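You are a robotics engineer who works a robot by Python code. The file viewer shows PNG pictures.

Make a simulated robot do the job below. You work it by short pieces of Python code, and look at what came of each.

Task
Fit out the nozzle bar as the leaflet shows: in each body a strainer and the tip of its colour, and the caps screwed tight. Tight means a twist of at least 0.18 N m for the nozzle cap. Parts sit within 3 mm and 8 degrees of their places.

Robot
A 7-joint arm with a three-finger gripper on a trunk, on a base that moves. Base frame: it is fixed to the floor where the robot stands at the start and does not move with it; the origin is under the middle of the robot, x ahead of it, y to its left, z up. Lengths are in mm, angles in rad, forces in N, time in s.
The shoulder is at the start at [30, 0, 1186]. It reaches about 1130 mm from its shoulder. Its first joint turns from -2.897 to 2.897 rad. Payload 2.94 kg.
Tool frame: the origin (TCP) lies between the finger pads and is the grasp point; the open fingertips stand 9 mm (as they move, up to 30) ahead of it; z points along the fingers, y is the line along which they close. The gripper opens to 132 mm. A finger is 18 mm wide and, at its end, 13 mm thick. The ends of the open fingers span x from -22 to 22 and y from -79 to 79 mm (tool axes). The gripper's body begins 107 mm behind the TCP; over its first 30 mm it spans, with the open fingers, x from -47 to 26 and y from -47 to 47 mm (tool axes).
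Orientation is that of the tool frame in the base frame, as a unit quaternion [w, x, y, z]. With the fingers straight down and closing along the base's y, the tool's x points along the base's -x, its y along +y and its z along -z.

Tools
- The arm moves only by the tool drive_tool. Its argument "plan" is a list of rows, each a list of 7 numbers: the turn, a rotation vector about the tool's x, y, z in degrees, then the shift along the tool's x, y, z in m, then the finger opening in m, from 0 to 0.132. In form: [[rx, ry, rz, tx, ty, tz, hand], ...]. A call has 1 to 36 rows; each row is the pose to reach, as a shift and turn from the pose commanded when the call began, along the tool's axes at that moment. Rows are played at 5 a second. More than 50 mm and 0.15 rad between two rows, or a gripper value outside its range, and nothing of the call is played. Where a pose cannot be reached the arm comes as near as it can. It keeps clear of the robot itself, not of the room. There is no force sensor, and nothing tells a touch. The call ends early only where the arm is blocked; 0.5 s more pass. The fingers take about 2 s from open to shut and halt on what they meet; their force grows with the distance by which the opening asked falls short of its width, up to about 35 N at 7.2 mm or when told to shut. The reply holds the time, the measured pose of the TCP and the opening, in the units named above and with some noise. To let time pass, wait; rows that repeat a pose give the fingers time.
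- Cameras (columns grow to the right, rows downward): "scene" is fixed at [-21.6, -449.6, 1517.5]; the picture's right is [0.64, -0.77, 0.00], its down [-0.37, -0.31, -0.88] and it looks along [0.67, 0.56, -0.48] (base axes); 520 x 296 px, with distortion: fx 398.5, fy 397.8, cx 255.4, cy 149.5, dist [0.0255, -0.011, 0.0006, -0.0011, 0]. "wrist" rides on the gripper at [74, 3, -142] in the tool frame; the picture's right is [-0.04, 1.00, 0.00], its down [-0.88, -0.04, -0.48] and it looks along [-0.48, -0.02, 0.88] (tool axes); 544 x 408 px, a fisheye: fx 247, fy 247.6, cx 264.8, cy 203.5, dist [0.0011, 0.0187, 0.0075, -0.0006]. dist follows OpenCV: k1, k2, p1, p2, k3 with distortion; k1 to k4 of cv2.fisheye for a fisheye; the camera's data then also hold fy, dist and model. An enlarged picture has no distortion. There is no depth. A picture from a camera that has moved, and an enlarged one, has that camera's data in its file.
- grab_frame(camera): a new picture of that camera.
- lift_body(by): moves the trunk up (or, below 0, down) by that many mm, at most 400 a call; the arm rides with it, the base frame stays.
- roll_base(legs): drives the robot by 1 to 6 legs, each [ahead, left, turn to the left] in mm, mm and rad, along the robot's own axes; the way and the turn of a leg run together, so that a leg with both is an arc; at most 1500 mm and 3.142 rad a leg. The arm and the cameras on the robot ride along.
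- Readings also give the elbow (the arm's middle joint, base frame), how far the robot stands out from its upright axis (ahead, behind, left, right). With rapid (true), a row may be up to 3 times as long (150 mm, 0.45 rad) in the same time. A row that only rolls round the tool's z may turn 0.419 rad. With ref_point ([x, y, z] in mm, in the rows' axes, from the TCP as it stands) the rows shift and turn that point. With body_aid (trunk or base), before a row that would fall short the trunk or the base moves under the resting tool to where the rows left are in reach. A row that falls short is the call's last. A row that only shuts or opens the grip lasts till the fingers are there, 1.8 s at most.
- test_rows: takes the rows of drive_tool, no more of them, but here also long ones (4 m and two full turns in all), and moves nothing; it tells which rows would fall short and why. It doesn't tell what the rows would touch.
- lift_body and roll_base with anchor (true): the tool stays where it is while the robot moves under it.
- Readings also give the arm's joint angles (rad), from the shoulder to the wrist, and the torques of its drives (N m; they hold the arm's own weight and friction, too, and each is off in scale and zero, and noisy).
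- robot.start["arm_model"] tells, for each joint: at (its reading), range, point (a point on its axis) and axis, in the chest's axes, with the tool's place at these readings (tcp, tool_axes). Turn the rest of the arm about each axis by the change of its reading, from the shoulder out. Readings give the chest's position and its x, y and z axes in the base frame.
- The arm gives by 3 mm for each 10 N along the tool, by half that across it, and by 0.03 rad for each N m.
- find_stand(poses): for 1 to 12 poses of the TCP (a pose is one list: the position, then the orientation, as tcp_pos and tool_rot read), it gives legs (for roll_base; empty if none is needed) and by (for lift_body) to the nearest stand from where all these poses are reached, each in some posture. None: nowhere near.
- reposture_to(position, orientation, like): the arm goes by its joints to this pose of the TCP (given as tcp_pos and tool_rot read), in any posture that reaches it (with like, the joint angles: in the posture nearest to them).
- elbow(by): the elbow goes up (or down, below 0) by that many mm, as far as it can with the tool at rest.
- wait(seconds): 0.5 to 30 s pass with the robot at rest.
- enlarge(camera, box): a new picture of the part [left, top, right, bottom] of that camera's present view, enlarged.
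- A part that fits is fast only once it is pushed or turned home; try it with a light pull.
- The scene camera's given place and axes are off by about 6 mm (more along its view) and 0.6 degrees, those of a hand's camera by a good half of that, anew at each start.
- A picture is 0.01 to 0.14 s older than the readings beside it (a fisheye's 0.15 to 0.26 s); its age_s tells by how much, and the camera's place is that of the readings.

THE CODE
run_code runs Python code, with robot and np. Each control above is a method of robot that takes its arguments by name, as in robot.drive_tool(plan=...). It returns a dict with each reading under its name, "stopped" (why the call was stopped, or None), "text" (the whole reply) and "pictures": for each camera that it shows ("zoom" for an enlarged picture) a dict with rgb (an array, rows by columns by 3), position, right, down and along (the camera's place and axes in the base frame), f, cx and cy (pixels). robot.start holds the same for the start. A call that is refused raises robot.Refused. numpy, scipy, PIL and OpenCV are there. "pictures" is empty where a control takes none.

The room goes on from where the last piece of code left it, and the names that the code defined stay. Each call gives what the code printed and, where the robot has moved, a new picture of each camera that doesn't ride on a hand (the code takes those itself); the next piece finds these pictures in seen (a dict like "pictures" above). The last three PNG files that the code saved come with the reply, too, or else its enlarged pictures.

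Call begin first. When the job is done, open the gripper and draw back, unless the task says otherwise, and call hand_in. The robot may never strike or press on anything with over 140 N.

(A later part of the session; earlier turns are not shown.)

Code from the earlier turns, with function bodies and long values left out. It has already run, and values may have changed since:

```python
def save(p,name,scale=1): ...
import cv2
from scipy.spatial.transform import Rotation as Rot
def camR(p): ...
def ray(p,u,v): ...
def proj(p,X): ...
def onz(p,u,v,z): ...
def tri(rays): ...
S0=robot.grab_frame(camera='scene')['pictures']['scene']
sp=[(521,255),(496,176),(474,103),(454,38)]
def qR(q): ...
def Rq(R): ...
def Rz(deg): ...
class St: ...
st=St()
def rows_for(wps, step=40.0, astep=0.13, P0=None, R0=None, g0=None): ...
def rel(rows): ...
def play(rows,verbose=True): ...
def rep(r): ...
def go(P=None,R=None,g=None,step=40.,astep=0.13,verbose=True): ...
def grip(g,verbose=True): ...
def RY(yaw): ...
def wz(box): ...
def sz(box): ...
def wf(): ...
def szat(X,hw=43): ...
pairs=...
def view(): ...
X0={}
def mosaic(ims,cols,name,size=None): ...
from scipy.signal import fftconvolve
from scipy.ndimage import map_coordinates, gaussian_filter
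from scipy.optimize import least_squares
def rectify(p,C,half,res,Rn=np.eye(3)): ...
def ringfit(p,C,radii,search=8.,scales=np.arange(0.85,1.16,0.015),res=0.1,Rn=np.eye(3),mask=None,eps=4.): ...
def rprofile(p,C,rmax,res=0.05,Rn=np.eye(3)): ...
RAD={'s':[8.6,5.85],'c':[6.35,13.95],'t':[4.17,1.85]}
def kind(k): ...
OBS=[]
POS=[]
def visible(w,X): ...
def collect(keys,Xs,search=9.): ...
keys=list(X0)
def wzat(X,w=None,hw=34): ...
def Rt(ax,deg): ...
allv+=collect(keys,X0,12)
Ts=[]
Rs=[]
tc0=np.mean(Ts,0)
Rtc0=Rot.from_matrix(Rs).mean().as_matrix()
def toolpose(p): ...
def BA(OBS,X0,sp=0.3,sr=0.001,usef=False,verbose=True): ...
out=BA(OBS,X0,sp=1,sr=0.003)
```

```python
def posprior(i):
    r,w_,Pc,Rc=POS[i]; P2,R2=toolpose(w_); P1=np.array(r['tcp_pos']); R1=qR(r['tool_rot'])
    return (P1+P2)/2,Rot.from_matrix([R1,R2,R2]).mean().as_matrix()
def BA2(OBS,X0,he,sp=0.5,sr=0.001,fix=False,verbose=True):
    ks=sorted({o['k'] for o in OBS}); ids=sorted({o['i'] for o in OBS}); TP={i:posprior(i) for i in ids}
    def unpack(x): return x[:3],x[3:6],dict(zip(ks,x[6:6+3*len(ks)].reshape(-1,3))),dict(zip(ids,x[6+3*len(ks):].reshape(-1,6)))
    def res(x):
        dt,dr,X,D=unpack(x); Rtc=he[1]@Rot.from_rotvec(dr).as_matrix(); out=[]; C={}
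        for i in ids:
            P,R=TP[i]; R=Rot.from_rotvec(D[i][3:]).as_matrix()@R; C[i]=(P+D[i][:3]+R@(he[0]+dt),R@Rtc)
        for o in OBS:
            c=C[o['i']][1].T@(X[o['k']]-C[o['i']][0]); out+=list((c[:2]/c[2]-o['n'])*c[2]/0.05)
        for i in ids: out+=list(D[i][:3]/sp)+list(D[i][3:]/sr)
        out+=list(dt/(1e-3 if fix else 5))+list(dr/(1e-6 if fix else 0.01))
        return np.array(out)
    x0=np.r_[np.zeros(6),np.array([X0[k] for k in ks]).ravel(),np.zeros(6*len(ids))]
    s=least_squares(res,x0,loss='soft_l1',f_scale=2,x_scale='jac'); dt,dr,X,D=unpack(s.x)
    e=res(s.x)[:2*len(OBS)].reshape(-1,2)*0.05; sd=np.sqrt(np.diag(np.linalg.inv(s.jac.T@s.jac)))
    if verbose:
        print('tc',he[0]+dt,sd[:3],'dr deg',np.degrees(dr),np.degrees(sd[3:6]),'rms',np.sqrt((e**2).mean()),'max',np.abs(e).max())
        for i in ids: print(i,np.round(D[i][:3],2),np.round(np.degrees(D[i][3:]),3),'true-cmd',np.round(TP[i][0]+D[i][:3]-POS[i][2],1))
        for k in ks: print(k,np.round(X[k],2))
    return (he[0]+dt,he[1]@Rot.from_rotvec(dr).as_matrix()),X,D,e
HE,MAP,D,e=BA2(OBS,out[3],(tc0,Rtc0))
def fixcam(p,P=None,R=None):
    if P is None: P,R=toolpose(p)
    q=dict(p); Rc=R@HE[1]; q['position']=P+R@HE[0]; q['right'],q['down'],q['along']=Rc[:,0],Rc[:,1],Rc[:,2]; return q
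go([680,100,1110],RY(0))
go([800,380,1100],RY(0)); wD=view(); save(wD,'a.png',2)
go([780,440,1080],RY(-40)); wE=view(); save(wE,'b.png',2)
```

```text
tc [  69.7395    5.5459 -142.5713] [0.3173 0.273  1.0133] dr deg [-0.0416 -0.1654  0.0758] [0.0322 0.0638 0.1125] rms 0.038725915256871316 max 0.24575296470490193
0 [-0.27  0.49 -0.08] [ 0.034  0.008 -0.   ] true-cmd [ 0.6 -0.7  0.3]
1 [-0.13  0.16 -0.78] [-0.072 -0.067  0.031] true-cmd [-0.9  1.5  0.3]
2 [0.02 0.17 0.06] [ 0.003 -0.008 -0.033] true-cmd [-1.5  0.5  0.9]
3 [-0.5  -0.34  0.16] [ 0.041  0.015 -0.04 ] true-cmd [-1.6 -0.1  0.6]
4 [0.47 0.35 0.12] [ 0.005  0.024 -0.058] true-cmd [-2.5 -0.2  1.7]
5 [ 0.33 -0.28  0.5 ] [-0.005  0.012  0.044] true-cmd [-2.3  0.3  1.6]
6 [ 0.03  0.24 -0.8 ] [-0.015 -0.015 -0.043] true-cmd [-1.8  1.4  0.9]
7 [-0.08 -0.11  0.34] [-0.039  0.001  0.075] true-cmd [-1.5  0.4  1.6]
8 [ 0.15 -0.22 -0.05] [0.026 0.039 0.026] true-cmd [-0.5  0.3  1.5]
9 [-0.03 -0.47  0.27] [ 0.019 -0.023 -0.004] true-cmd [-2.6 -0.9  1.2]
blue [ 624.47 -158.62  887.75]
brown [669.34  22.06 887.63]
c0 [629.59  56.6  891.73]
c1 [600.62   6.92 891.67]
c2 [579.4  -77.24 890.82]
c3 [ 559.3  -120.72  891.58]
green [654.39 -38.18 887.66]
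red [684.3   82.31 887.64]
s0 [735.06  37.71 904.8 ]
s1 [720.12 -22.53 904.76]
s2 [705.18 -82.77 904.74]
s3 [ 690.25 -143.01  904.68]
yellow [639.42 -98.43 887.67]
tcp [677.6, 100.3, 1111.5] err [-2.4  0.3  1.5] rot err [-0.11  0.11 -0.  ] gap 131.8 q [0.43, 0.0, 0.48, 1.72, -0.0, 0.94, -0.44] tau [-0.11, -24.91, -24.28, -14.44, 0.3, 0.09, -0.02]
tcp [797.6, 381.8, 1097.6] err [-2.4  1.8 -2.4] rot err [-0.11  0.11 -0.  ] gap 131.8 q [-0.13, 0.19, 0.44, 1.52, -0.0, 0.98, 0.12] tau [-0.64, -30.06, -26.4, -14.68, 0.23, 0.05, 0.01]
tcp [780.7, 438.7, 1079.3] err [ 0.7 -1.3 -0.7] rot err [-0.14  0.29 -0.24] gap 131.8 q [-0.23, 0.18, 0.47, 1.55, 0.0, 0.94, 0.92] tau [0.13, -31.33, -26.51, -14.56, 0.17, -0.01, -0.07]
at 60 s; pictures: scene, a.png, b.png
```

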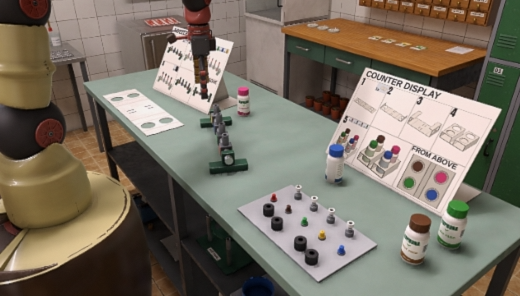

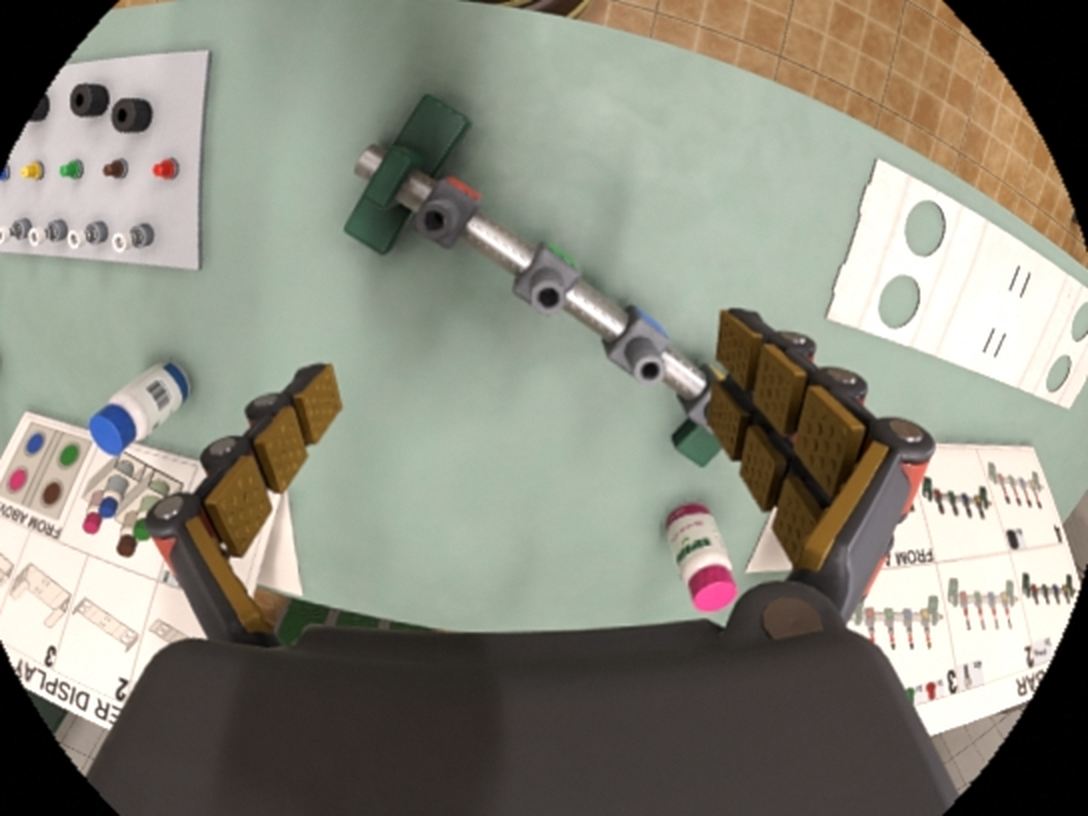

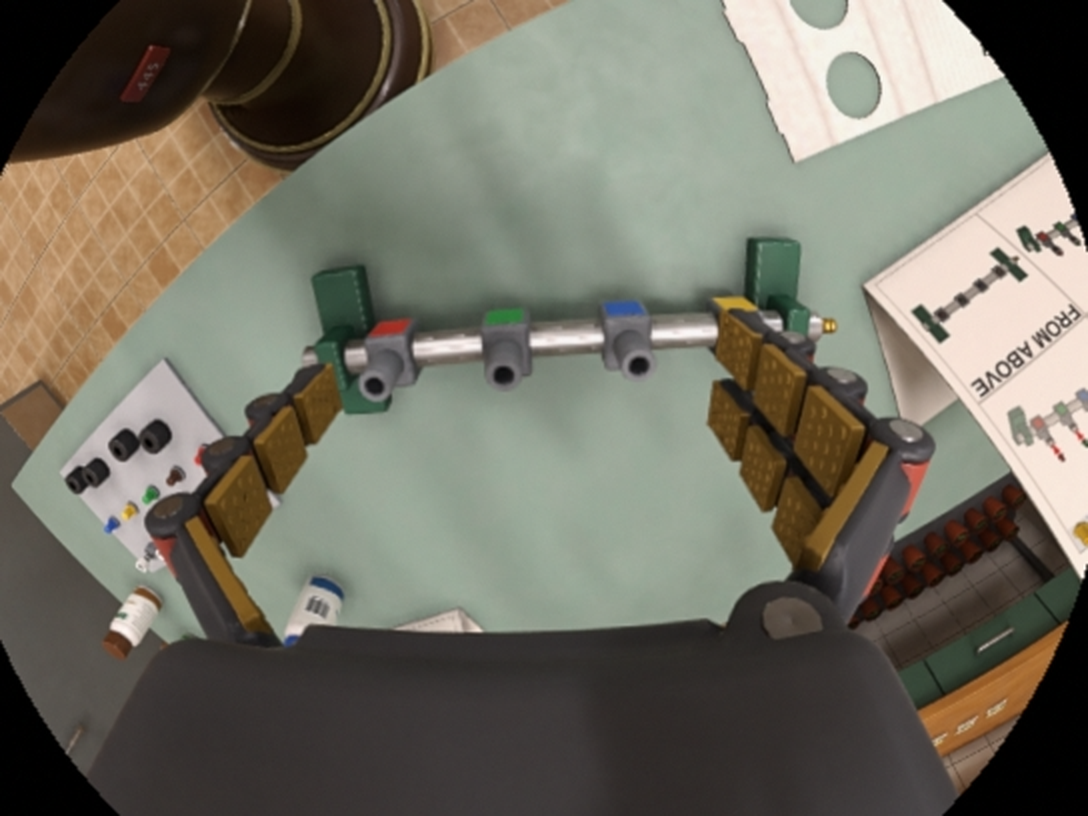

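```python
for k,a,b in (('b0',(435,219),(374,385)),('b1',(548,296),(503,374)),('b2',(650,370),(637,364))):
    X,e=tri([ray(fixcam(wD),a[0]/2-.25,a[1]/2-.25),ray(fixcam(wE),b[0]/2-.25,b[1]/2-.25)]); MAP[k]=X; print(k,X,e)
MAP['b3']=MAP['b2']+(MAP['b2']-MAP['b0'])/2; print(MAP['b3'],np.linalg.norm(MAP['b2']-MAP['b0'])/2)
go([850,430,1070],RY(-40)); w=view(); save(w,'b.png',2)
Z=[fixcam(wzat(MAP[k],fixcam(w),26)) for k in ('b0','b1','b2','b3')]
mosaic([z_['rgb'] for z_ in Z],2,'a.png')
for k,z_ in zip(('b0','b1','b2','b3'),Z):
    o=ringfit(z_,MAP[k],[5.8],scales=np.arange(0.8,1.2,0.015)); print(k,o['X'],o['sc'],o['score'],rprofile(z_,o['X'],12))
```

```text
b0 [758.6972 329.7807 955.2003] [0.009006542736632516, 0.009006542736715263]
b1 [809.8553 392.4662 951.0184] [0.0834183427231713, 0.08341834272324662]
b2 [860.2102 457.0199 951.3279] [0.6495217299172, 0.6495217299174758]
[910.9667 520.6395 949.3916] 81.40897992940106
tcp [848.2, 432.0, 1071.8] err [-1.8  2.   1.8] rot err [ 0.05  0.47 -0.13] gap 131.8 q [-0.2, 0.35, 0.42, 1.37, 0.0, 1.0, 0.88] tau [-0.38, -35.57, -27.86, -15.33, 0.1, 0.02, -0.01]
b0 [759.2863 329.4644 955.2003] 0.9800000000000002 21.839594869758 [(3.6, 0.68), (5.75, 3.81), (7.6, 0.95), (9.6, 0.85), (11.15, 2.69)]
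b1 [809.2175 391.6933 951.0184] 0.9950000000000002 15.728345539879108 [(5.8, 2.77), (6.45, 1.45), (10.25, 0.81), (11.25, 2.04)]
b2 [860.0951 456.2212 951.3279] 1.1900000000000004 16.09488464294124 [(2.6, 0.85), (5.55, 1.83), (6.9, 3.44), (10.6, 2.8), (11.55, 1.03)]
b3 [911.0195 521.2725 949.3916] 1.0100000000000002 23.741869434688994 [(2.6, 0.65), (5.85, 4.26), (6.35, 1.95), (7.4, 1.36), (10.1, 1.42), (11.3, 3.65)]
at 61 s; pictures: scene, b.png, a.png
```

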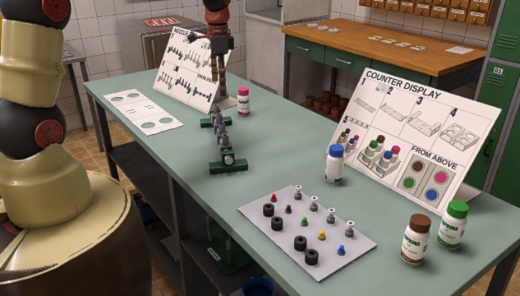

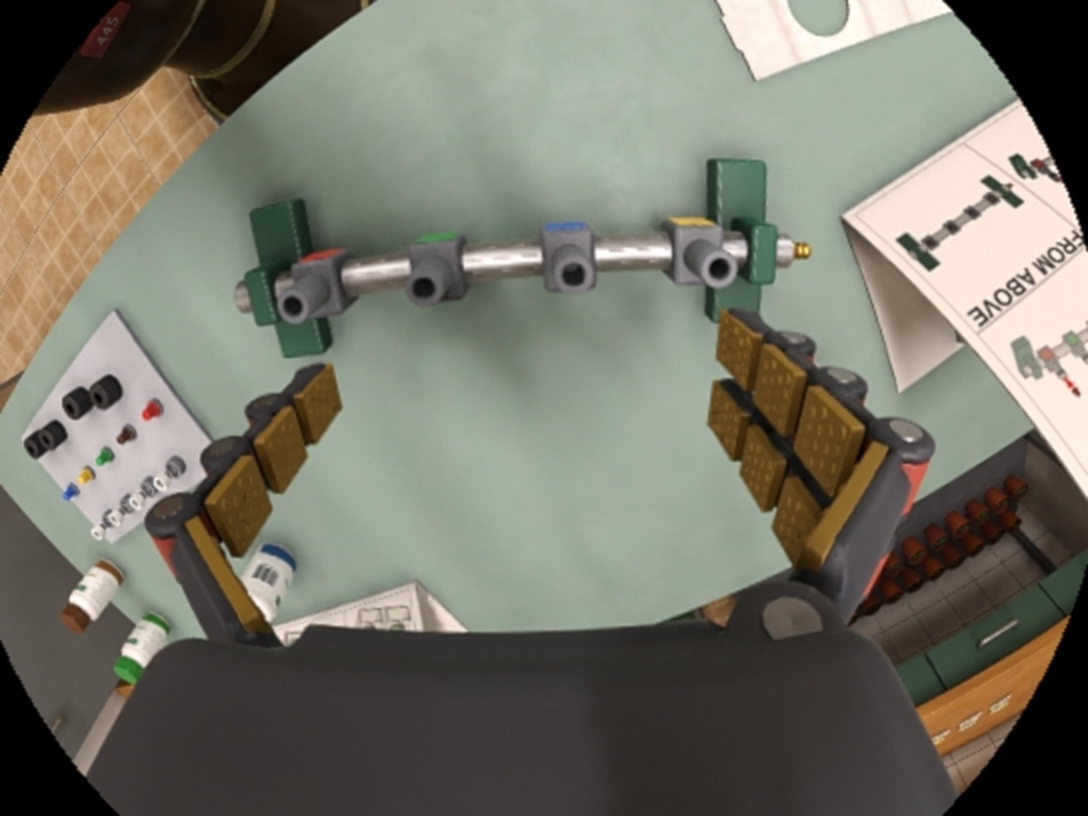

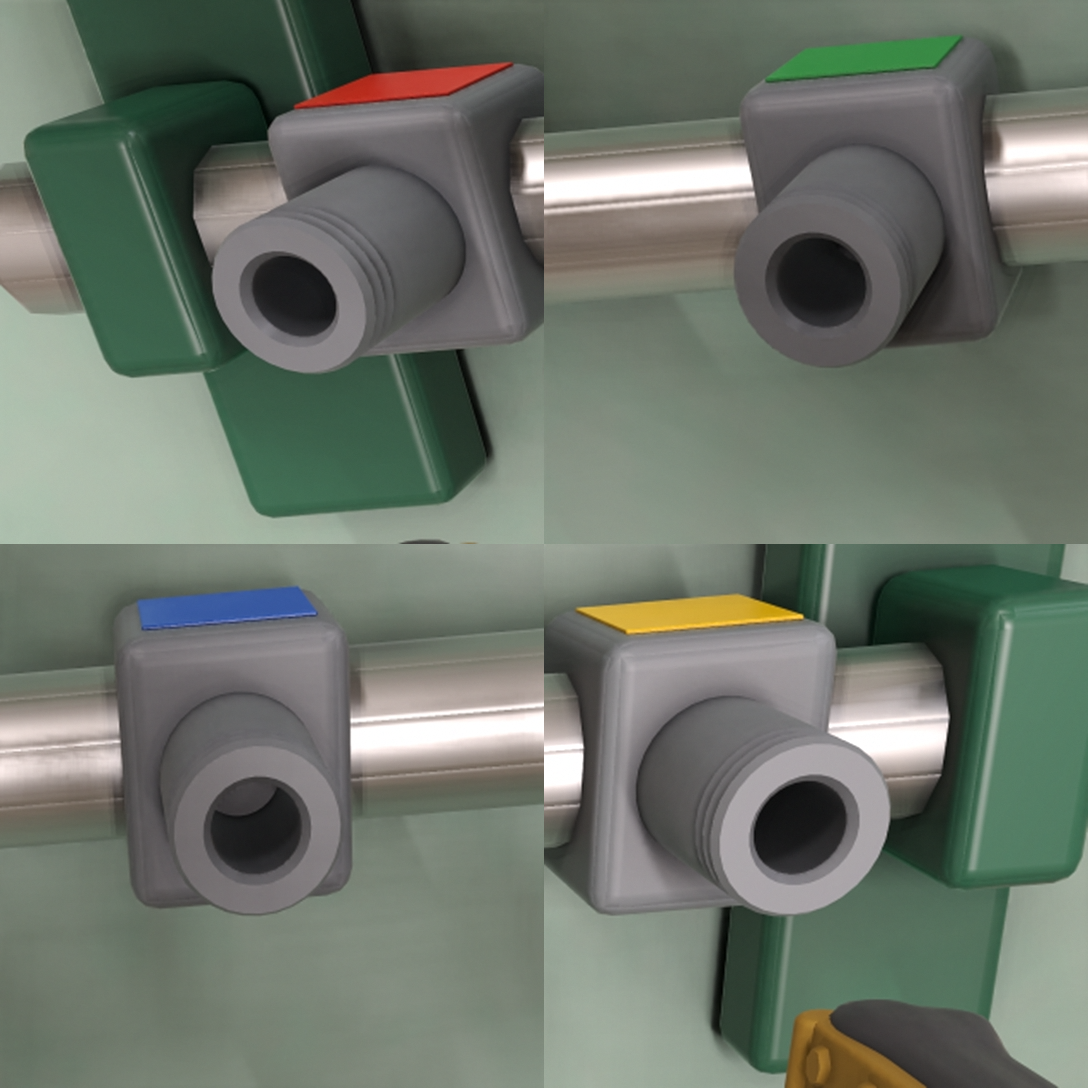

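```python
def ringfit(p,C,radii,search=8.,scales=np.arange(0.85,1.16,0.015),res=0.1,Rn=np.eye(3),mask=None,eps=4.):
    circ=[(r_,0.) if np.isscalar(r_) else r_ for r_ in radii]
    v=Rn.T@(np.array(C,float)-np.array(p['position']))   # camera->centre in plane axes
    cc=[]
    for r_,dz in circ:
        t=v[2]/(v[2]+dz); cc.append((r_*t,(t-1)*v[0],(t-1)*v[1]))
    ext=max(r_+np.hypot(a,b) for r_,a,b in cc)
    half=ext*max(scales)+search+1
    im,g=rectify(p,C,half,res,Rn); f=gaussian_filter(np.sqrt(im.astype(float)+4)*16,(1.0,1.0,0))
    gy,gx=np.gradient(f,axis=(0,1))
    a=(gx*gx-gy*gy).sum(2); b=(2*gx*gy).sum(2); m=(gx*gx+gy*gy).sum(2)
    wgt=1/(m+eps**2)**0.75/ 3; J=(a+1j*b)*wgt
    best=(-1e9,); c0=(len(g)-1)//2; s=int(search/res)
    for sc in scales:
        k=int(ext*sc/res)+4; yy,xx=np.mgrid[-k:k+1,-k:k+1]; K=0
        for r_,ox,oy in cc:
            rr=np.hypot(xx-ox*sc/res,yy-oy*sc/res); th=np.arctan2(yy-oy*sc/res,xx-ox*sc/res)
            Kk=np.exp(-0.5*((rr-r_*sc/res)/0.9)**2)/(r_*sc/res)*np.exp(-2j*th)
            K=K+(Kk*mask(th) if mask is not None else Kk)
        S=fftconvolve(J,K[::-1,::-1],mode='same').real[c0-s:c0+s+1,c0-s:c0+s+1]
        i,j=np.unravel_index(S.argmax(),S.shape)
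        if S[i,j]>best[0]:
            di=dj=0
            if 0<i<2*s and 0<j<2*s:
                di=0.5*(S[i-1,j]-S[i+1,j])/(S[i-1,j]-2*S[i,j]+S[i+1,j]); dj=0.5*(S[i,j-1]-S[i,j+1])/(S[i,j-1]-2*S[i,j]+S[i,j+1])
            best=(S[i,j],(j+dj-s)*res,(i+di-s)*res,sc)
    sco,dx,dy,sc=best
    Xc=np.array(C)+dx*Rn[:,0]+dy*Rn[:,1]
    vis=im.copy()
    for r_,ox,oy in cc:
        for t in np.arange(0,6.28,0.26):
            cv2.circle(vis,(int(round(c0+(dx+(ox+r_*np.cos(t))*sc)/res)),int(round(c0+(dy+(oy+r_*np.sin(t))*sc)/res))),1,(255,0,255),-1)
    d=camR(p).T@(Xc-np.array(p['position']))
    return dict(X=Xc,sc=sc,score=sco,vis=vis,n=d[:2]/d[2],depth=d[2],pos=np.array(p['position']),R=camR(p))
RAD['b']=[6.9,10.6]
def collect(keys,Xs,search=5.,scales=np.arange(0.96,1.041,0.01)):
    r=robot.wait(seconds=0.5); w=wf(); i=len(POS); POS.append((r,{k:v for k,v in w.items() if k!='rgb'},st.P.copy(),st.R.copy())); vis=[]
    P,R=posprior(i); w=fixcam(w,P,R)
    for k in keys:
        if not visible(w,Xs[k]): continue
        z_=fixcam(wzat(Xs[k],w,26),P,R); o=ringfit(z_,Xs[k],RAD[kind(k)],search=search,scales=scales); o['k']=k;o['i']=i; OBS.append(o); vis.append(o['vis'])
        print(k,np.round(o['X'],1),round(o['sc'],3),round(o['score'],1),end=' | ')
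    print()
    return vis
for k in ('b0','b1','b2','b3'): MAP[k][2]=951
bk=['b0','b1','b2','b3']; allv=[]
allv+=collect(bk,MAP)
go([860,450,1050],RY(-70)); allv+=collect(bk,MAP)
go([800,380,1060],RY(40)); allv+=collect(bk,MAP)
go([870,440,1060],RY(10)); allv+=collect(bk,MAP)
go([800,400,1050],RY(-110)); allv+=collect(bk,MAP)
mosaic(allv,5,'a.png',240)
```

```text
b0 [757.8 325.8 951. ] 1.0 27.7 | b1 [808.7 391.  951. ] 1.0 15.5 | b2 [859.5 456.2 951. ] 1.0 27.5 | b3 [910.5 521.3 951. ] 1.0 35.6 | 
tcp [858.0, 450.2, 1051.0] err [-2.   0.2  1. ] rot err [ 0.07  0.09 -0.3 ] gap 131.8 q [-0.22, 0.4, 0.42, 1.34, 0.0, 0.98, 1.43] tau [-0.05, -37.42, -28.07, -14.92, 0.28, -0.08, -0.02]
b1 [807.  388.5 951. ] 1.0 18.0 | b2 [858.2 453.9 951. ] 1.0 21.4 | b3 [909.4 519.3 951. ] 1.01 36.2 | 
tcp [797.7, 380.1, 1060.3] err [-2.3  0.1  0.3] rot err [-0.   -0.    0.24] gap 131.8 q [-0.12, 0.22, 0.48, 1.53, 0.0, 0.91, -0.59] tau [-0.51, -30.84, -26.64, -14.68, 0.12, 0.04, 0.03]
b0 [759.4 330.7 951. ] 1.0 16.5 | b1 [810.4 395.9 951. ] 1.0 24.3 | b2 [861.4 461.1 951. ] 1.0 31.2 | b3 [912.5 525.6 951. ] 0.96 13.2 | 
tcp [867.5, 439.5, 1063.0] err [-2.5 -0.5  3. ] rot err [-0.25  0.21 -0.24] gap 131.8 q [-0.2, 0.41, 0.41, 1.31, -0.0, 1.01, 0.02] tau [-0.31, -37.45, -28.28, -14.9, 0.13, 0.04, 0.0]
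b0 [757.4 326.9 951. ] 1.01 26.7 | b1 [808.5 392.4 951. ] 1.0 14.9 | b2 [859.5 457.8 951. ] 1.0 25.2 | b3 [910.6 523.2 951. ] 1.0 34.6 | 
tcp [795.2, 398.7, 1051.2] err [-4.8 -1.3  1.2] rot err [-0.2   0.28 -0.2 ] gap 131.8 q [-0.16, 0.22, 0.49, 1.53, -0.0, 0.9, 2.08] tau [-0.77, -31.1, -27.22, -14.78, -0.01, 0.03, -0.08]
b0 [756.  324.8 951. ] 1.01 21.8 | b1 [807.2 390.3 951. ] 1.01 18.4 | b2 [858.3 456.  951. ] 1.0 36.4 |
at 74 s; pictures: scene, a.png
```

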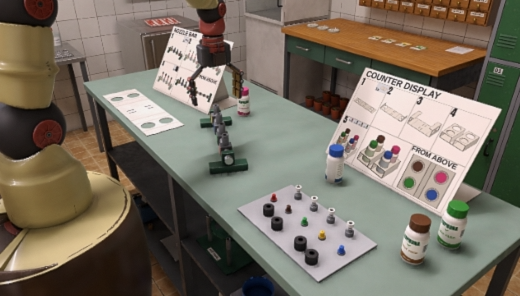

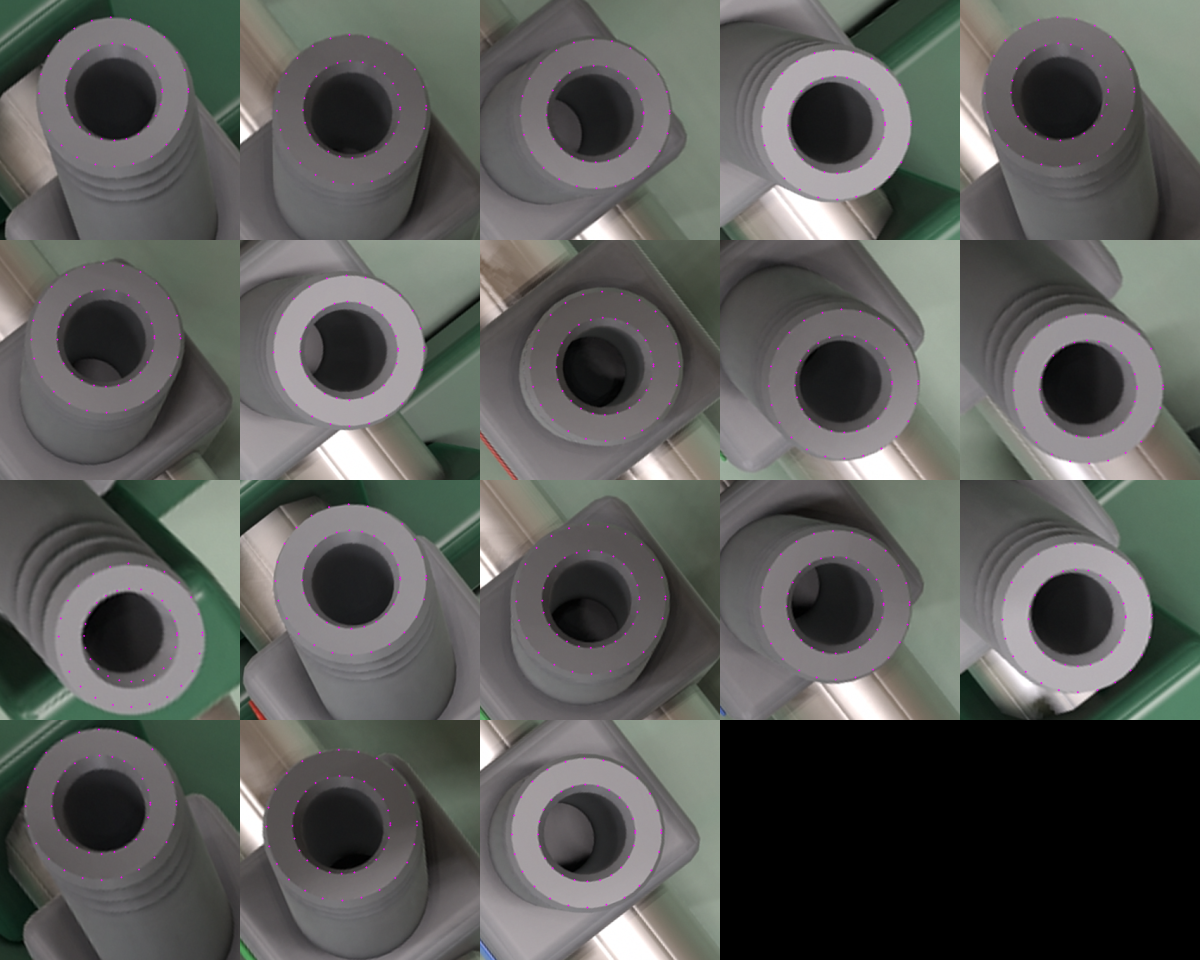

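```python
OBS=[o for o in OBS if not(o['k']=='b3' and o['i']==12)]
HE,MAP,D,e=BA2(OBS,MAP,HE)
print([np.linalg.norm(MAP[bk[i+1]]-MAP[bk[i]]) for i in range(3)])
# true radii
for kd in 'sctb':
    rr=[]
    for o in OBS:
        if kind(o['k'])==kd:
            P,R=posprior(o['i']); R=Rot.from_rotvec(D[o['i']][3:]).as_matrix()@R; P=P+D[o['i']][:3]
            c=(R@HE[1]).T@(MAP[o['k']]-P-R@HE[0]); rr.append(o['sc']*c[2]/o['depth'])
    print(kd,np.median(rr),np.std(rr),np.array(RAD[kd])*np.median(rr))
```

```text
tc [  69.8525    5.4646 -142.6507] [0.2766 0.2442 0.9902] dr deg [-0.0065 -0.0128  0.0172] [0.0307 0.0602 0.1048] rms 0.036531798477642735 max 0.2501066195300225
0 [-0.19  0.42 -0.08] [ 0.037  0.004 -0.   ] true-cmd [ 0.7 -0.8  0.3]
1 [-0.1   0.22 -0.79] [-0.072 -0.066  0.032] true-cmd [-0.9  1.5  0.3]
2 [0.08 0.16 0.08] [ 0.004 -0.008 -0.033] true-cmd [-1.5  0.5  1. ]
3 [-0.6  -0.3   0.15] [ 0.037  0.018 -0.039] true-cmd [-1.7 -0.1  0.6]
4 [0.31 0.3  0.12] [ 0.     0.026 -0.057] true-cmd [-2.7 -0.2  1.6]
5 [ 0.31 -0.24  0.5 ] [-0.004  0.014  0.044] true-cmd [-2.3  0.3  1.6]
6 [ 0.04  0.3  -0.82] [-0.011 -0.015 -0.045] true-cmd [-1.8  1.4  0.9]
7 [-0.06 -0.07  0.39] [-0.037 -0.001  0.076] true-cmd [-1.5  0.4  1.7]
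8 [ 0.15 -0.18 -0.09] [0.027 0.043 0.023] true-cmd [-0.5  0.4  1.4]
9 [ 0.01 -0.66  0.26] [ 0.019 -0.028 -0.004] true-cmd [-2.6 -1.1  1.2]
10 [-0.15 -0.33  0.39] [-0.013  0.009 -0.01 ] true-cmd [-1.5  1.   1.5]
11 [-0.12  0.19 -0.06] [-0.004  0.009  0.048] true-cmd [-1.7  0.5  0.7]
12 [0.18 0.05 0.18] [-0.002 -0.002  0.031] true-cmd [-2.1 -0.1  0.1]
13 [-0.04 -0.18 -0.2 ] [ 0.015 -0.015 -0.024] true-cmd [-2.4 -0.3  1.9]
14 [ 0.13  0.26 -0.3 ] [ 0.003 -0.    -0.042] true-cmd [-3.6 -1.2  0.9]
b0 [758.87 330.87 960.73]
b1 [808.02 393.7  960.54]
b2 [857.19 456.61 960.39]
b3 [906.36 519.5  960.49]
blue [ 624.38 -158.78  887.65]
brown [669.35  22.   887.53]
c0 [629.58  56.58 891.63]
c1 [600.58   6.87 891.57]
c2 [579.31 -77.33 890.72]
c3 [ 559.18 -120.84  891.49]
green [654.36 -38.27 887.56]
red [684.33  82.28 887.54]
s0 [735.12  37.63 904.71]
s1 [720.14 -22.64 904.68]
s2 [705.17 -82.91 904.66]
s3 [ 690.21 -143.18  904.6 ]
yellow [639.36 -98.56 887.58]
[np.float64(79.7687676847251), np.float64(79.84649841336483), np.float64(79.83429033854927)]
s 0.9526671297125564 0.004337055953351275 [8.1929 5.5731]
c 0.9719508262607499 0.027312005811702813 [ 6.1719 13.5587]
t 0.9566497188423309 0.004954044173691246 [3.9892 1.7698]
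b 0.9637587053408714 0.003240652000343545 [ 6.6499 10.2158]
at 74 s; pictures: none, as the robot has not moved
```

```python
RAD={'s':[8.2,5.57],'c':[6.1,13.4],'t':[4.0,1.77],'b':[6.65,10.22]}
zsA=sz([230,175,385,290]); zsB=sz([185,100,265,180])
man=[]
for k,(a,b) in pairs.items(): man.append((k,np.array([(a[0]-zsA['cx'])/zsA['f'],(a[1]-zsA['cy'])/zsA['f']])))
for k,a in zip(bk,sp): man.append((k,np.array([(a[0]/2-.25-zsB['cx'])/zsB['f'],(a[1]/2-.25-zsB['cy'])/zsB['f']])))
def pnp_scene(obs):
    R0=Rot.from_matrix(camR(S0)).as_matrix(); p0=np.array(S0['position'])
    def res(x):
        R=R0@Rot.from_rotvec(x[3:6]).as_matrix(); out=[]
        for k,n in obs:
            c=R.T@((MAP[k] if isinstance(k,str) else k)-p0-x[:3]); out+=list((c[:2]/c[2]*(1+x[6])-n)*c[2]/0.2)
        return np.r_[out,x[:3]/30,x[3:6]/0.05,x[6]/0.01]
    s=least_squares(res,np.zeros(7),loss='soft_l1',x_scale='jac'); print(s.x[:3],np.degrees(s.x[3:6]),s.x[6],np.round(res(s.x)[:-7]*0.2,1))
    return p0+s.x[:3],R0@Rot.from_rotvec(s.x[3:6]).as_matrix(),1+s.x[6]
SC=pnp_scene(man)
def fixs(p):
    q=dict(p); q['position']=SC[0]; q['right'],q['down'],q['along']=SC[1].T; q['f']=p['f']*SC[2]
    if 'fy' in p: q['fy']=p['fy']*SC[2]
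    return q
def szat(X,hw=36):
    u,v=proj(fixs(S0),X)[0]; return fixs(sz([u-hw,v-hw*296/520,u+hw,v+hw*296/520]))
obs=[];vis=[]
for k in MAP:
    z_=szat(MAP[k],25); o=ringfit(z_,MAP[k],RAD[kind(k)],search=4,scales=np.arange(0.98,1.021,0.01),res=0.15); obs.append((k,o['n']*SC[2])); vis.append(o['vis'])
print(z_['f'])
SC=pnp_scene(obs); mosaic(vis,6,'a.png',180)
```

```text
[-24.5423 -14.5109 -10.3959] [ 0.7515  0.1348 -0.6106] 0.023805840012526683 [ 0.6 -0.9  0.5  0.2  0.  -0.3 -0.3  0.  -0.7 -0.3  0.6  0.5  0.2 -0.1
 -0.3  0.1 -0.4 -1.3 -0.2 -0.5 -0.3  0.6  0.3  1.1  0.   0.5  0.4 -1.7
  0.3 -1.1 -0.1  0.4 -0.5  1. ]
4249.306138971992
[-1.6593 -6.5387 -0.7728] [-0.1826 -0.279   0.293 ] 0.005710665241383895 [ 0.4 -0.6  0.3 -0.3  0.1  0.1 -0.2  0.   0.1 -0.4 -0.1  0.1 -0.1  0.2
 -0.1  0.2  0.   0.6  0.1 -0.1  0.1 -0.  -0.2  0.3 -0.3  0.1 -0.1  0.
 -0.1 -0.1  0.1 -0.3  0.1 -0.1]
at 74 s; pictures: a.png
```

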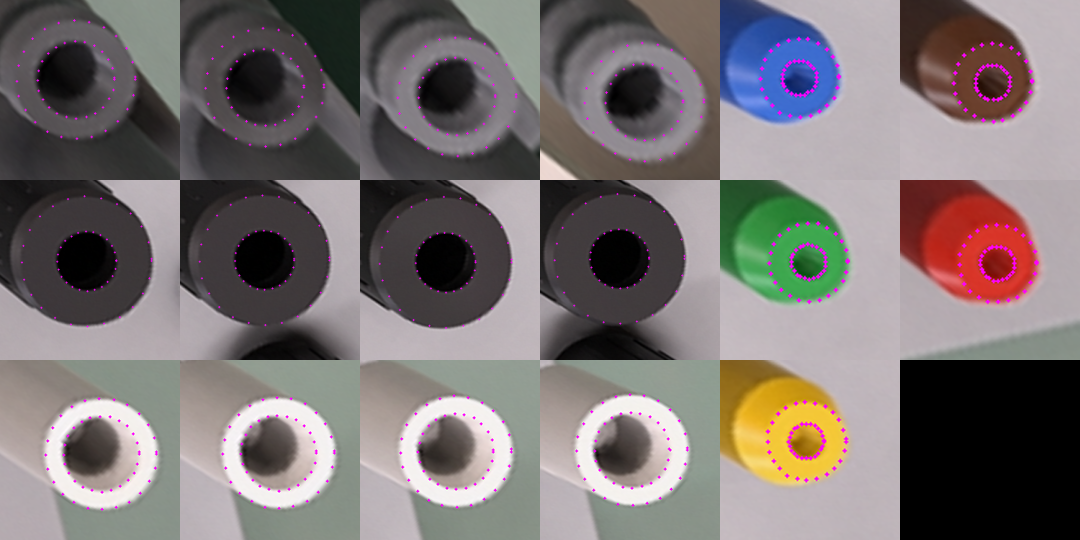

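```python
def side(p,C,half=25,res=0.1,tick=5,grid=True):
    C=np.array(C,float); v=C-np.array(p['position']); h=np.array([v[0],v[1],0]); h/=np.linalg.norm(h)
    ex=np.array([h[1],-h[0],0]); Rn=np.array([ex,[0,0,-1],h]).T
    im,g=rectify(p,C,half,res,Rn); c0=(len(g)-1)/2; im=im.copy()
    for zz in np.arange(np.ceil((C[2]-half)/tick)*tick,C[2]+half,tick):
        y=int(round(c0+(C[2]-zz)/res)); cv2.line(im,(0,y),(12,y),(255,255,0),1); cv2.putText(im,'%d'%zz,(14,y+4),0,0.4,(255,255,0),1)
        if grid:
            for xx in np.arange(-(half//tick)*tick,half+.1,tick): cv2.circle(im,(int(round(c0+xx/res)),y),1,(0,255,255) if xx else (255,0,255),-1)
    return im
ims=[side(szat(MAP[k]-[0,0,dz],30),MAP[k]-[0,0,dz],27) for k,dz in (('s1',20),('red',10),('c1',12),('b0',15))]
mosaic(ims,2,'a.png')
```

```text
at 74 s; pictures: a.png
```

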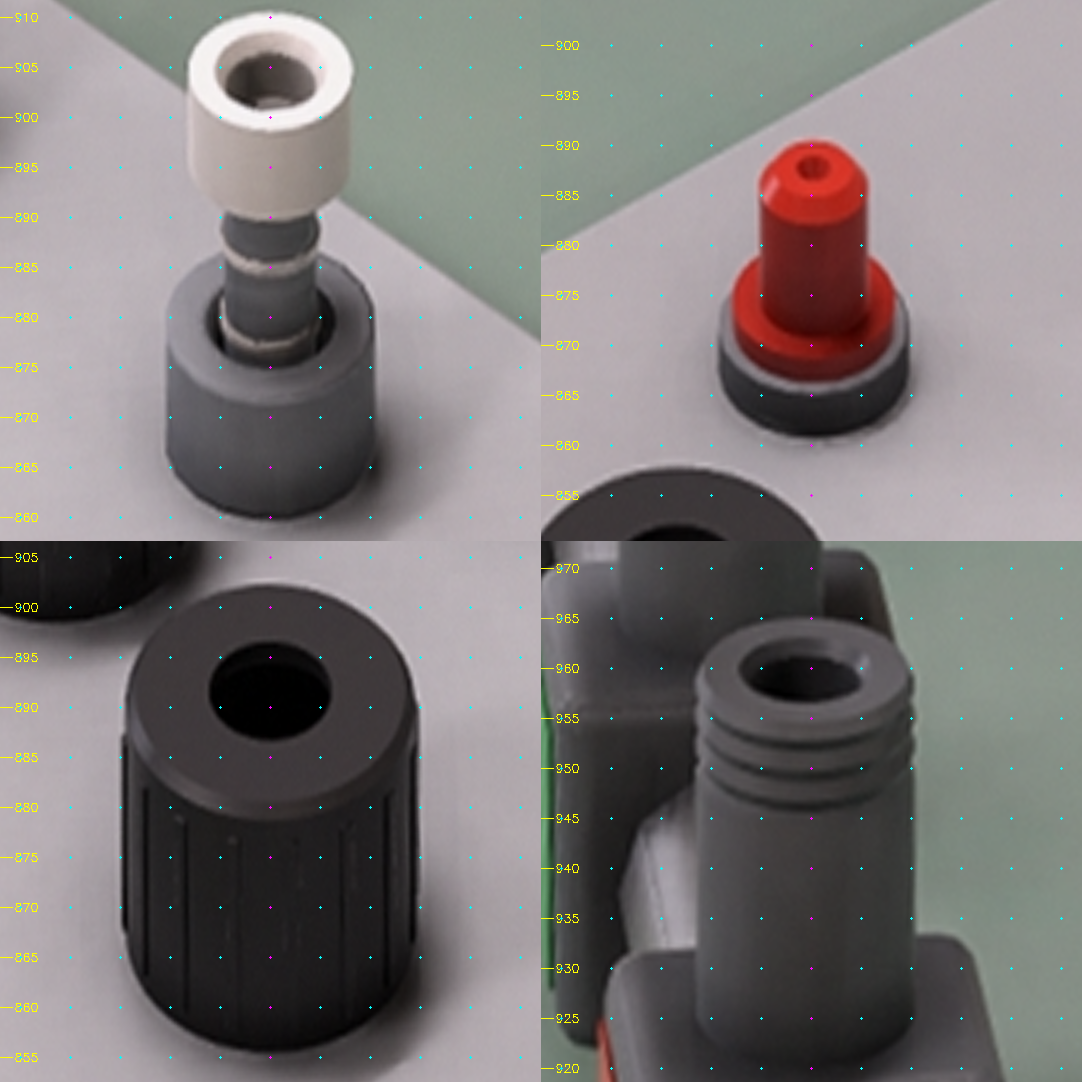

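```python
def locate(keys,search=5.,hw=26,verbose=True,check=True):
    """true tool pose from landmarks"""
    r=robot.wait(seconds=0.5); st.last=r; w=wf(); P2,R2=toolpose(w); P0=(P2+np.array(r['tcp_pos']))/2; R0=Rot.from_matrix([qR(r['tool_rot']),R2,R2]).mean().as_matrix()
    w=fixcam(w,P0,R0); ob=[]; st.vis=[]
    for k in keys:
        if check and not clear(P0,R0,MAP[k],r['finger_gap'],w,max(x if np.isscalar(x) else x[0] for x in RAD[kind(k)])): continue
        z_=fixcam(wzat(MAP[k],w,hw),P0,R0); o=ringfit(z_,MAP[k],RAD[kind(k)],search=search,scales=np.arange(0.98,1.021,0.01)); o['k']=k; ob.append(o); st.vis.append(o['vis'])
    def res(x):
        R=Rot.from_rotvec(x[3:]).as_matrix()@R0; out=[]
        for o in ob:
            c=(R@HE[1]).T@(MAP[o['k']]-P0-x[:3]-R@HE[0]); out+=list((c[:2]/c[2]-o['n'])*c[2]/0.06)
        return np.r_[out,x[:3]/0.5,x[3:]/0.0008]
    s=least_squares(res,np.zeros(6),loss='soft_l1',f_scale=2,x_scale='jac'); P=P0+s.x[:3]; R=Rot.from_rotvec(s.x[3:]).as_matrix()@R0
    st.Pt,st.Rt=P,R; st.w=fixcam(w,P,R)
    if verbose: print('loc',np.round(P,2),'vs cmd',np.round(P-st.P,2),'vs read',np.round(s.x[:3],2),'rot',np.round(np.degrees(Rot.from_matrix(R@st.R.T).as_rotvec()),2),[(o['k'],round(float(np.linalg.norm(e_))*0.06,2),int(o['score'])) for o,e_ in zip(ob,res(s.x)[:-6].reshape(-1,2))])
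    return P,R
def clear(P,R,X,gap,w,rad):
    u,v=proj(w,X)[0]
    if not(50<u<490 and 14<v<295): return False
    Xt=R.T@(X-P); c=HE[0]; t=np.linspace(0,1,120)[:,None]; pts=c+(Xt-c)*t; m=rad*t[:,0]+1
    zt=30 if gap<60 else 25
    for (x0,x1,y0,y1) in ((-23,23,gap/2,gap/2+19),(-11,11,-gap/2-19,-gap/2)):
        if np.any((pts[:,0]>x0-m)&(pts[:,0]<x1+m)&(pts[:,1]>y0-m)&(pts[:,1]<y1+m)&(pts[:,2]<zt)): return False
    return True
go([800,380,1080],RY(-30))
go([700,100,1060],RY(30),16)
go([690,-20,970],RY(30),16)
tk=[k for k in MAP if kind(k)!='b']
P,R=locate(tk)
tipc=P+R@[0,0,25]
a=side(szat(tipc,40),tipc,27)
z_=fixcam(wzat(tipc,st.w,36),P,R)
mosaic([a,z_['rgb']],2,'a.png'); save(st.w,'b.png',2)
ZF1=(z_,szat(tipc,40),P,R)
```

```text
tcp [798.1, 379.7, 1079.4] err [-1.9 -0.3 -0.6] rot err [-0.13  0.39  0.09] gap 131.8 q [-0.12, 0.2, 0.47, 1.52, 0.0, 0.95, 0.63] tau [-1.09, -32.31, -27.1, -14.59, 0.22, -0.07, -0.06]
tcp [698.0, 98.8, 1060.3] err [-2.  -1.2  0.3] rot err [-0.14  0.08  0.02] gap 15.8 q [0.41, 0.08, 0.53, 1.68, -0.0, 0.85, -0.94] tau [-0.39, -27.37, -25.07, -13.82, 0.08, 0.1, 0.04]
tcp [687.6, -17.1, 969.4] err [-2.4  2.9 -0.6] rot err [-0.03  0.11  0.02] gap 15.8 q [0.61, 0.29, 0.57, 1.55, 0.0, 0.73, -1.14] tau [-0.3, -31.79, -26.36, -13.14, 0.08, 0.03, 0.04]
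loc [688.39 -19.03 967.89] vs cmd [-1.61  0.97 -2.11] vs read [-0.17 -0.5  -0.49] rot [-0.08 -0.02 -0.02] [('blue', 0.03, 19), ('c0', 0.06, 51), ('c1', 0.08, 49), ('c2', 0.07, 20), ('green', 0.05, 35), ('red', 0.07, 35), ('s2', 0.05, 19), ('s3', 0.04, 21), ('yellow', 0.06, 25)]
at 81 s; pictures: scene, a.png, b.png
```

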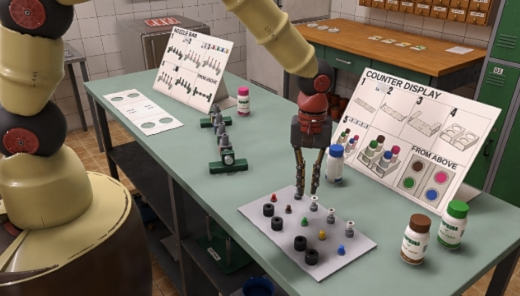

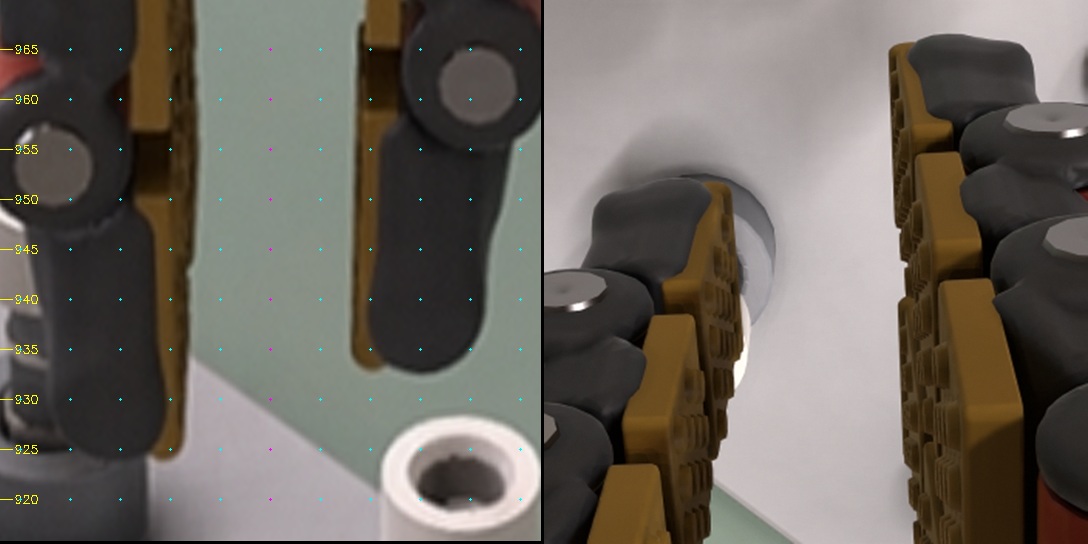

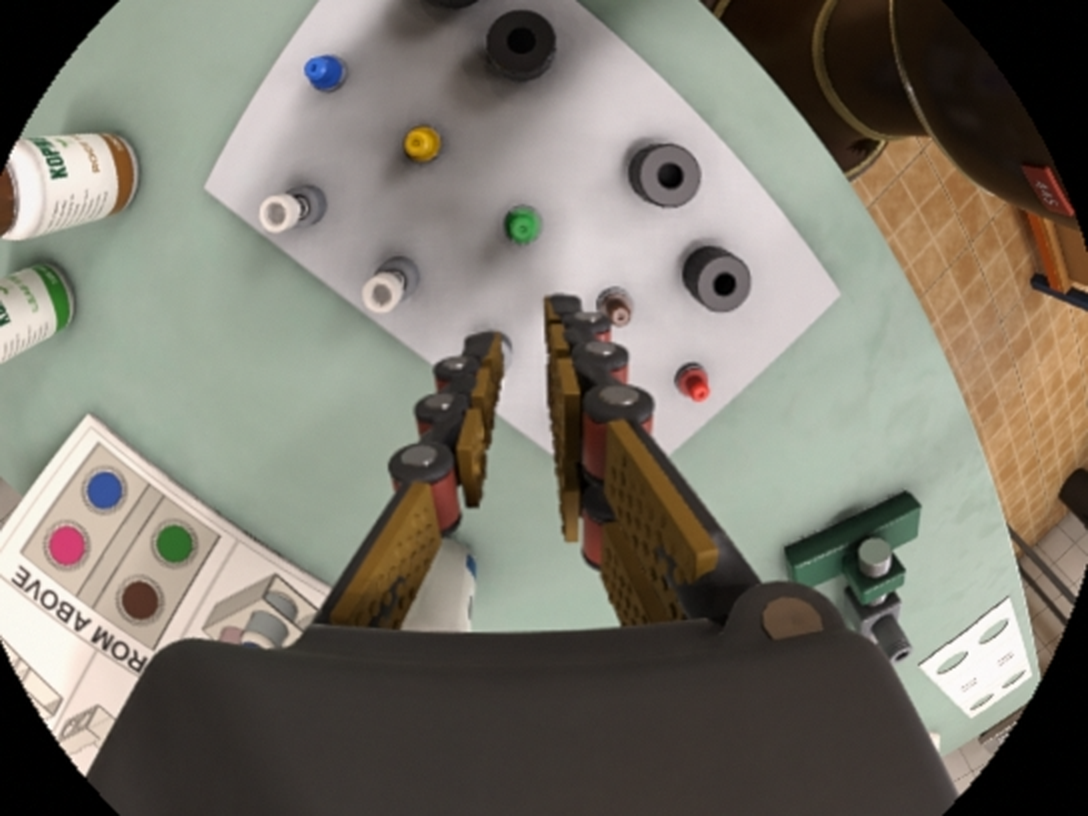

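```python
def nearkeys(keys,P,R,gap,n=4):
    w=fixcam(POS[0][1],P,R)
    ok=[k for k in keys if clear(P,R,MAP[k],gap,w,max(x if np.isscalar(x) else x[0] for x in RAD[kind(k)]))]
    ok.sort(key=lambda k:np.linalg.norm(MAP[k][:2]-P[:2])); return ok[:n]
def servo(Pd,Rd,keys,tol=0.25,ztol=0.4,it=5,n=4,gain=1.0):
    Pd=np.array(Pd,float)
    for i in range(it):
        ks=nearkeys(keys,Pd,Rd,st.last['finger_gap'],n)
        P,R=locate(ks,verbose=False,check=False); e=Pd-P; er=Rot.from_matrix(Rd@R.T).as_rotvec()
        print(' servo',i,'err',np.round(-e,2),'rot',np.round(-np.degrees(er),2),ks)
        if np.linalg.norm(e[:2])<tol and abs(e[2])<ztol and np.linalg.norm(er[:2])<0.005: break
        if i==it-1: break
        go(st.P+gain*e,Rot.from_rotvec(er*0.7*(np.linalg.norm(er)>0.003)).as_matrix()@st.R,verbose=False)
    return P,R
TIP=28.6
grip(32)
Pd=np.r_[MAP['s0'][:2],904.7+TIP+8]
go(Pd+[0,0,25],RY(30)); go(Pd,RY(30),step=15)
P,R=servo(Pd,RY(30),tk)
def look(X,name='a.png',half=27,hw=36):
    a=side(szat(X,half*1.4),X,half,res=half/270); z_=fixcam(wzat(X,st.w,hw),st.Pt,st.Rt); mosaic([a,z_['rgb']],2,name); return z_
look(MAP['s0'])
```

```text
tcp [688.4, -18.9, 969.4] err [-1.6  1.1 -0.6] rot err [-0.03  0.11  0.02] gap 31.9 q [0.61, 0.29, 0.57, 1.54, -0.0, 0.73, -1.14] tau [-0.45, -32.57, -26.61, -12.35, 0.18, 0.09, 0.0]
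tcp [735.4, 38.9, 963.4] err [ 0.3  1.3 -2.9] rot err [-0.2   0.3  -0.09] gap 31.9 q [0.48, 0.31, 0.57, 1.52, -0.01, 0.74, -1.01] tau [-0.07, -33.93, -26.53, -12.51, 0.1, 0.08, 0.01]
tcp [734.1, 37.8, 938.7] err [-1.   0.2 -2.6] rot err [-0.03  0.11  0.13] gap 31.9 q [0.48, 0.35, 0.59, 1.51, 0.0, 0.7, -1.02] tau [-0.74, -34.18, -26.31, -11.88, 0.1, 0.04, 0.04]
 servo 0 err [-0.95  1.48 -1.99] rot [-0.06  0.01 -0.03] ['s0', 's1', 'brown', 'red']
 servo 1 err [ 0.12 -1.07  1.15] rot [-0.01  0.07 -0.03] ['s0', 's1', 'brown', 'red']
 servo 2 err [-1.08 -0.47  0.54] rot [-0.    0.05 -0.02] ['s0', 's1', 'brown', 'red']
 servo 3 err [ 0.31 -0.3   0.79] rot [ 0.02  0.13 -0.03] ['s0', 's1', 'brown', 'red']
 servo 4 err [ 0.11  0.25 -0.07] rot [-0.03  0.07 -0.03] ['s0', 's1', 'brown', 'red']
at 88 s; pictures: scene, a.png
```

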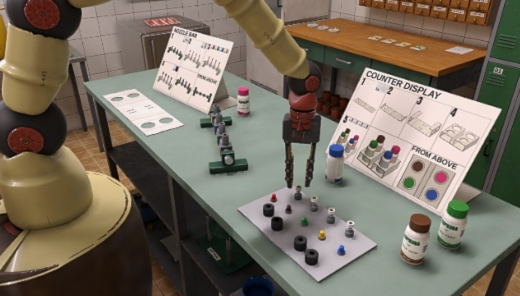

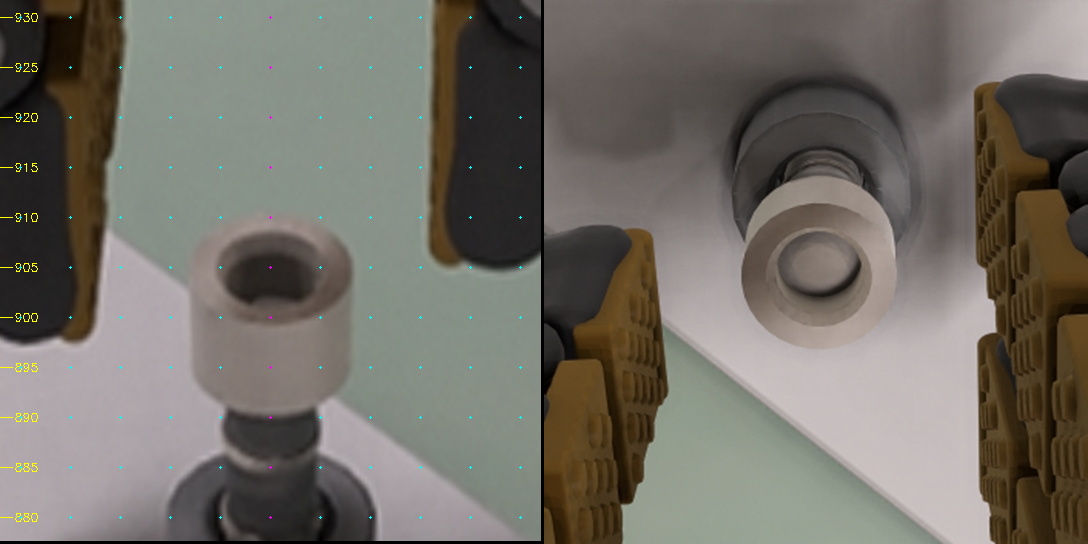

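```python
ks=['s0','red','brown']
P0=st.P.copy(); Pt0=st.Pt.copy()
def probe(d,n=1):
    play(rows_for([(st.P+np.array(d,float),None,None,max(np.linalg.norm(d),1e-3)/n*1.0001)]),verbose=False)
    P,R=locate(ks,verbose=False,check=False); print(d,n,'cmd',np.round(st.P-P0,2),'err',np.round(P-Pt0-(st.P-P0),2),'read',np.round(np.array(st.last['tcp_pos'])-P,1),st.last['joint torques'][:4],st.last['chest position'])
for d in ([0,0,0],[0,0,0],[0,0,0],[0,0,3],[0,0,3],[0,0,3],[0,0,-3],[0,0,-3],[0,0,-3],[0,0,-3],[.3,0,0],[.3,0,0],[.3,0,0],[-.3,0,0],[-.3,0,0],[-.3,0,0]): probe(d)
```

```text
[0, 0, 0] 1 cmd [0. 0. 0.] err [ 0.06  0.05 -0.07] read [ 0.9 -0.3  0.5] [-0.29, -34.42, -26.76, -12.33] [196.0, 313.2, 1189.8]
[0, 0, 0] 1 cmd [0. 0. 0.] err [ 0.04  0.05 -0.09] read [ 0.8 -0.3  0.5] [-0.27, -34.15, -26.52, -12.4] [196.0, 313.2, 1189.8]
[0, 0, 0] 1 cmd [0. 0. 0.] err [ 0.05  0.05 -0.08] read [ 0.9 -0.3  0.5] [-0.43, -34.19, -26.88, -12.42] [196.0, 313.2, 1189.8]
[0, 0, 3] 1 cmd [0. 0. 3.] err [0.38 0.31 0.54] read [-0.1 -1.4 -0.6] [-0.49, -33.56, -26.68, -12.79] [196.0, 313.2, 1189.8]
[0, 0, 3] 1 cmd [0. 0. 6.] err [-0.12 -0.11  2.01] read [ 1.4 -1.  -0.7] [-0.3, -33.99, -26.77, -12.18] [196.0, 313.2, 1189.8]
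[0, 0, 3] 1 cmd [0. 0. 9.] err [-0.5   0.59  1.52] read [-0.5 -1.1 -2.2] [-0.45, -34.21, -26.54, -12.29] [196.0, 313.2, 1189.8]
[0, 0, -3] 1 cmd [0. 0. 6.] err [-1.    1.32  0.97] read [-0.5  0.4  0.3] [-0.2, -33.55, -26.6, -12.59] [196.0, 313.2, 1189.8]
[0, 0, -3] 1 cmd [0. 0. 3.] err [-1.14  0.35  0.29] read [ 0.4 -0.2 -0.5] [-0.39, -33.72, -26.8, -12.56] [196.0, 313.2, 1189.8]
[0, 0, -3] 1 cmd [0. 0. 0.] err [-1.25  0.79  0.36] read [ 0.4  0.5 -0.2] [-0.13, -33.79, -26.59, -12.51] [196.0, 313.2, 1189.8]
[0, 0, -3] 1 cmd [ 0.  0. -3.] err [-0.59  0.41 -0.14] read [-0.2 -0.3  0.2] [-0.24, -34.34, -26.71, -12.03] [196.0, 313.2, 1189.8]
[0.3, 0, 0] 1 cmd [ 0.3  0.  -3. ] err [-1.15 -0.35 -0.12] read [-1.2 -1.  -0. ] [-0.19, -34.21, -26.69, -12.28] [196.0, 313.2, 1189.8]
[0.3, 0, 0] 1 cmd [ 0.6  0.  -3. ] err [-1.5  -0.4  -0.04] read [-1.1 -1.  -0.1] [-0.28, -34.2, -26.69, -12.11] [196.0, 313.2, 1189.8]
[0.3, 0, 0] 1 cmd [ 0.9  0.  -3. ] err [-0.67  0.04  0.12] read [-0.4 -0.2  0.3] [-0.17, -34.41, -26.62, -12.44] [196.0, 313.2, 1189.8]
[-0.3, 0, 0] 1 cmd [ 0.6  0.  -3. ] err [-0.35  0.04  0.09] read [-0.3 -0.2  0.4] [-0.49, -33.95, -26.63, -12.26] [196.0, 313.2, 1189.8]
[-0.3, 0, 0] 1 cmd [ 0.3  0.  -3. ] err [-0.53 -0.21  0.19] read [-0.4 -0.9 -1.6] [-0.12, -34.82, -26.55, -11.84] [196.0, 313.2, 1189.8]
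[-0.3, 0, 0] 1 cmd [ 0.  0. -3.] err [-0.29 -0.2   0.23] read [-0.3 -0.9 -1.7] [-0.38, -34.15, -26.5, -12.15] [196.0, 313.2, 1189.8]
at 103 s; pictures: scene, 446_zoom.png, 447_zoom.png, 448_zoom.png
```

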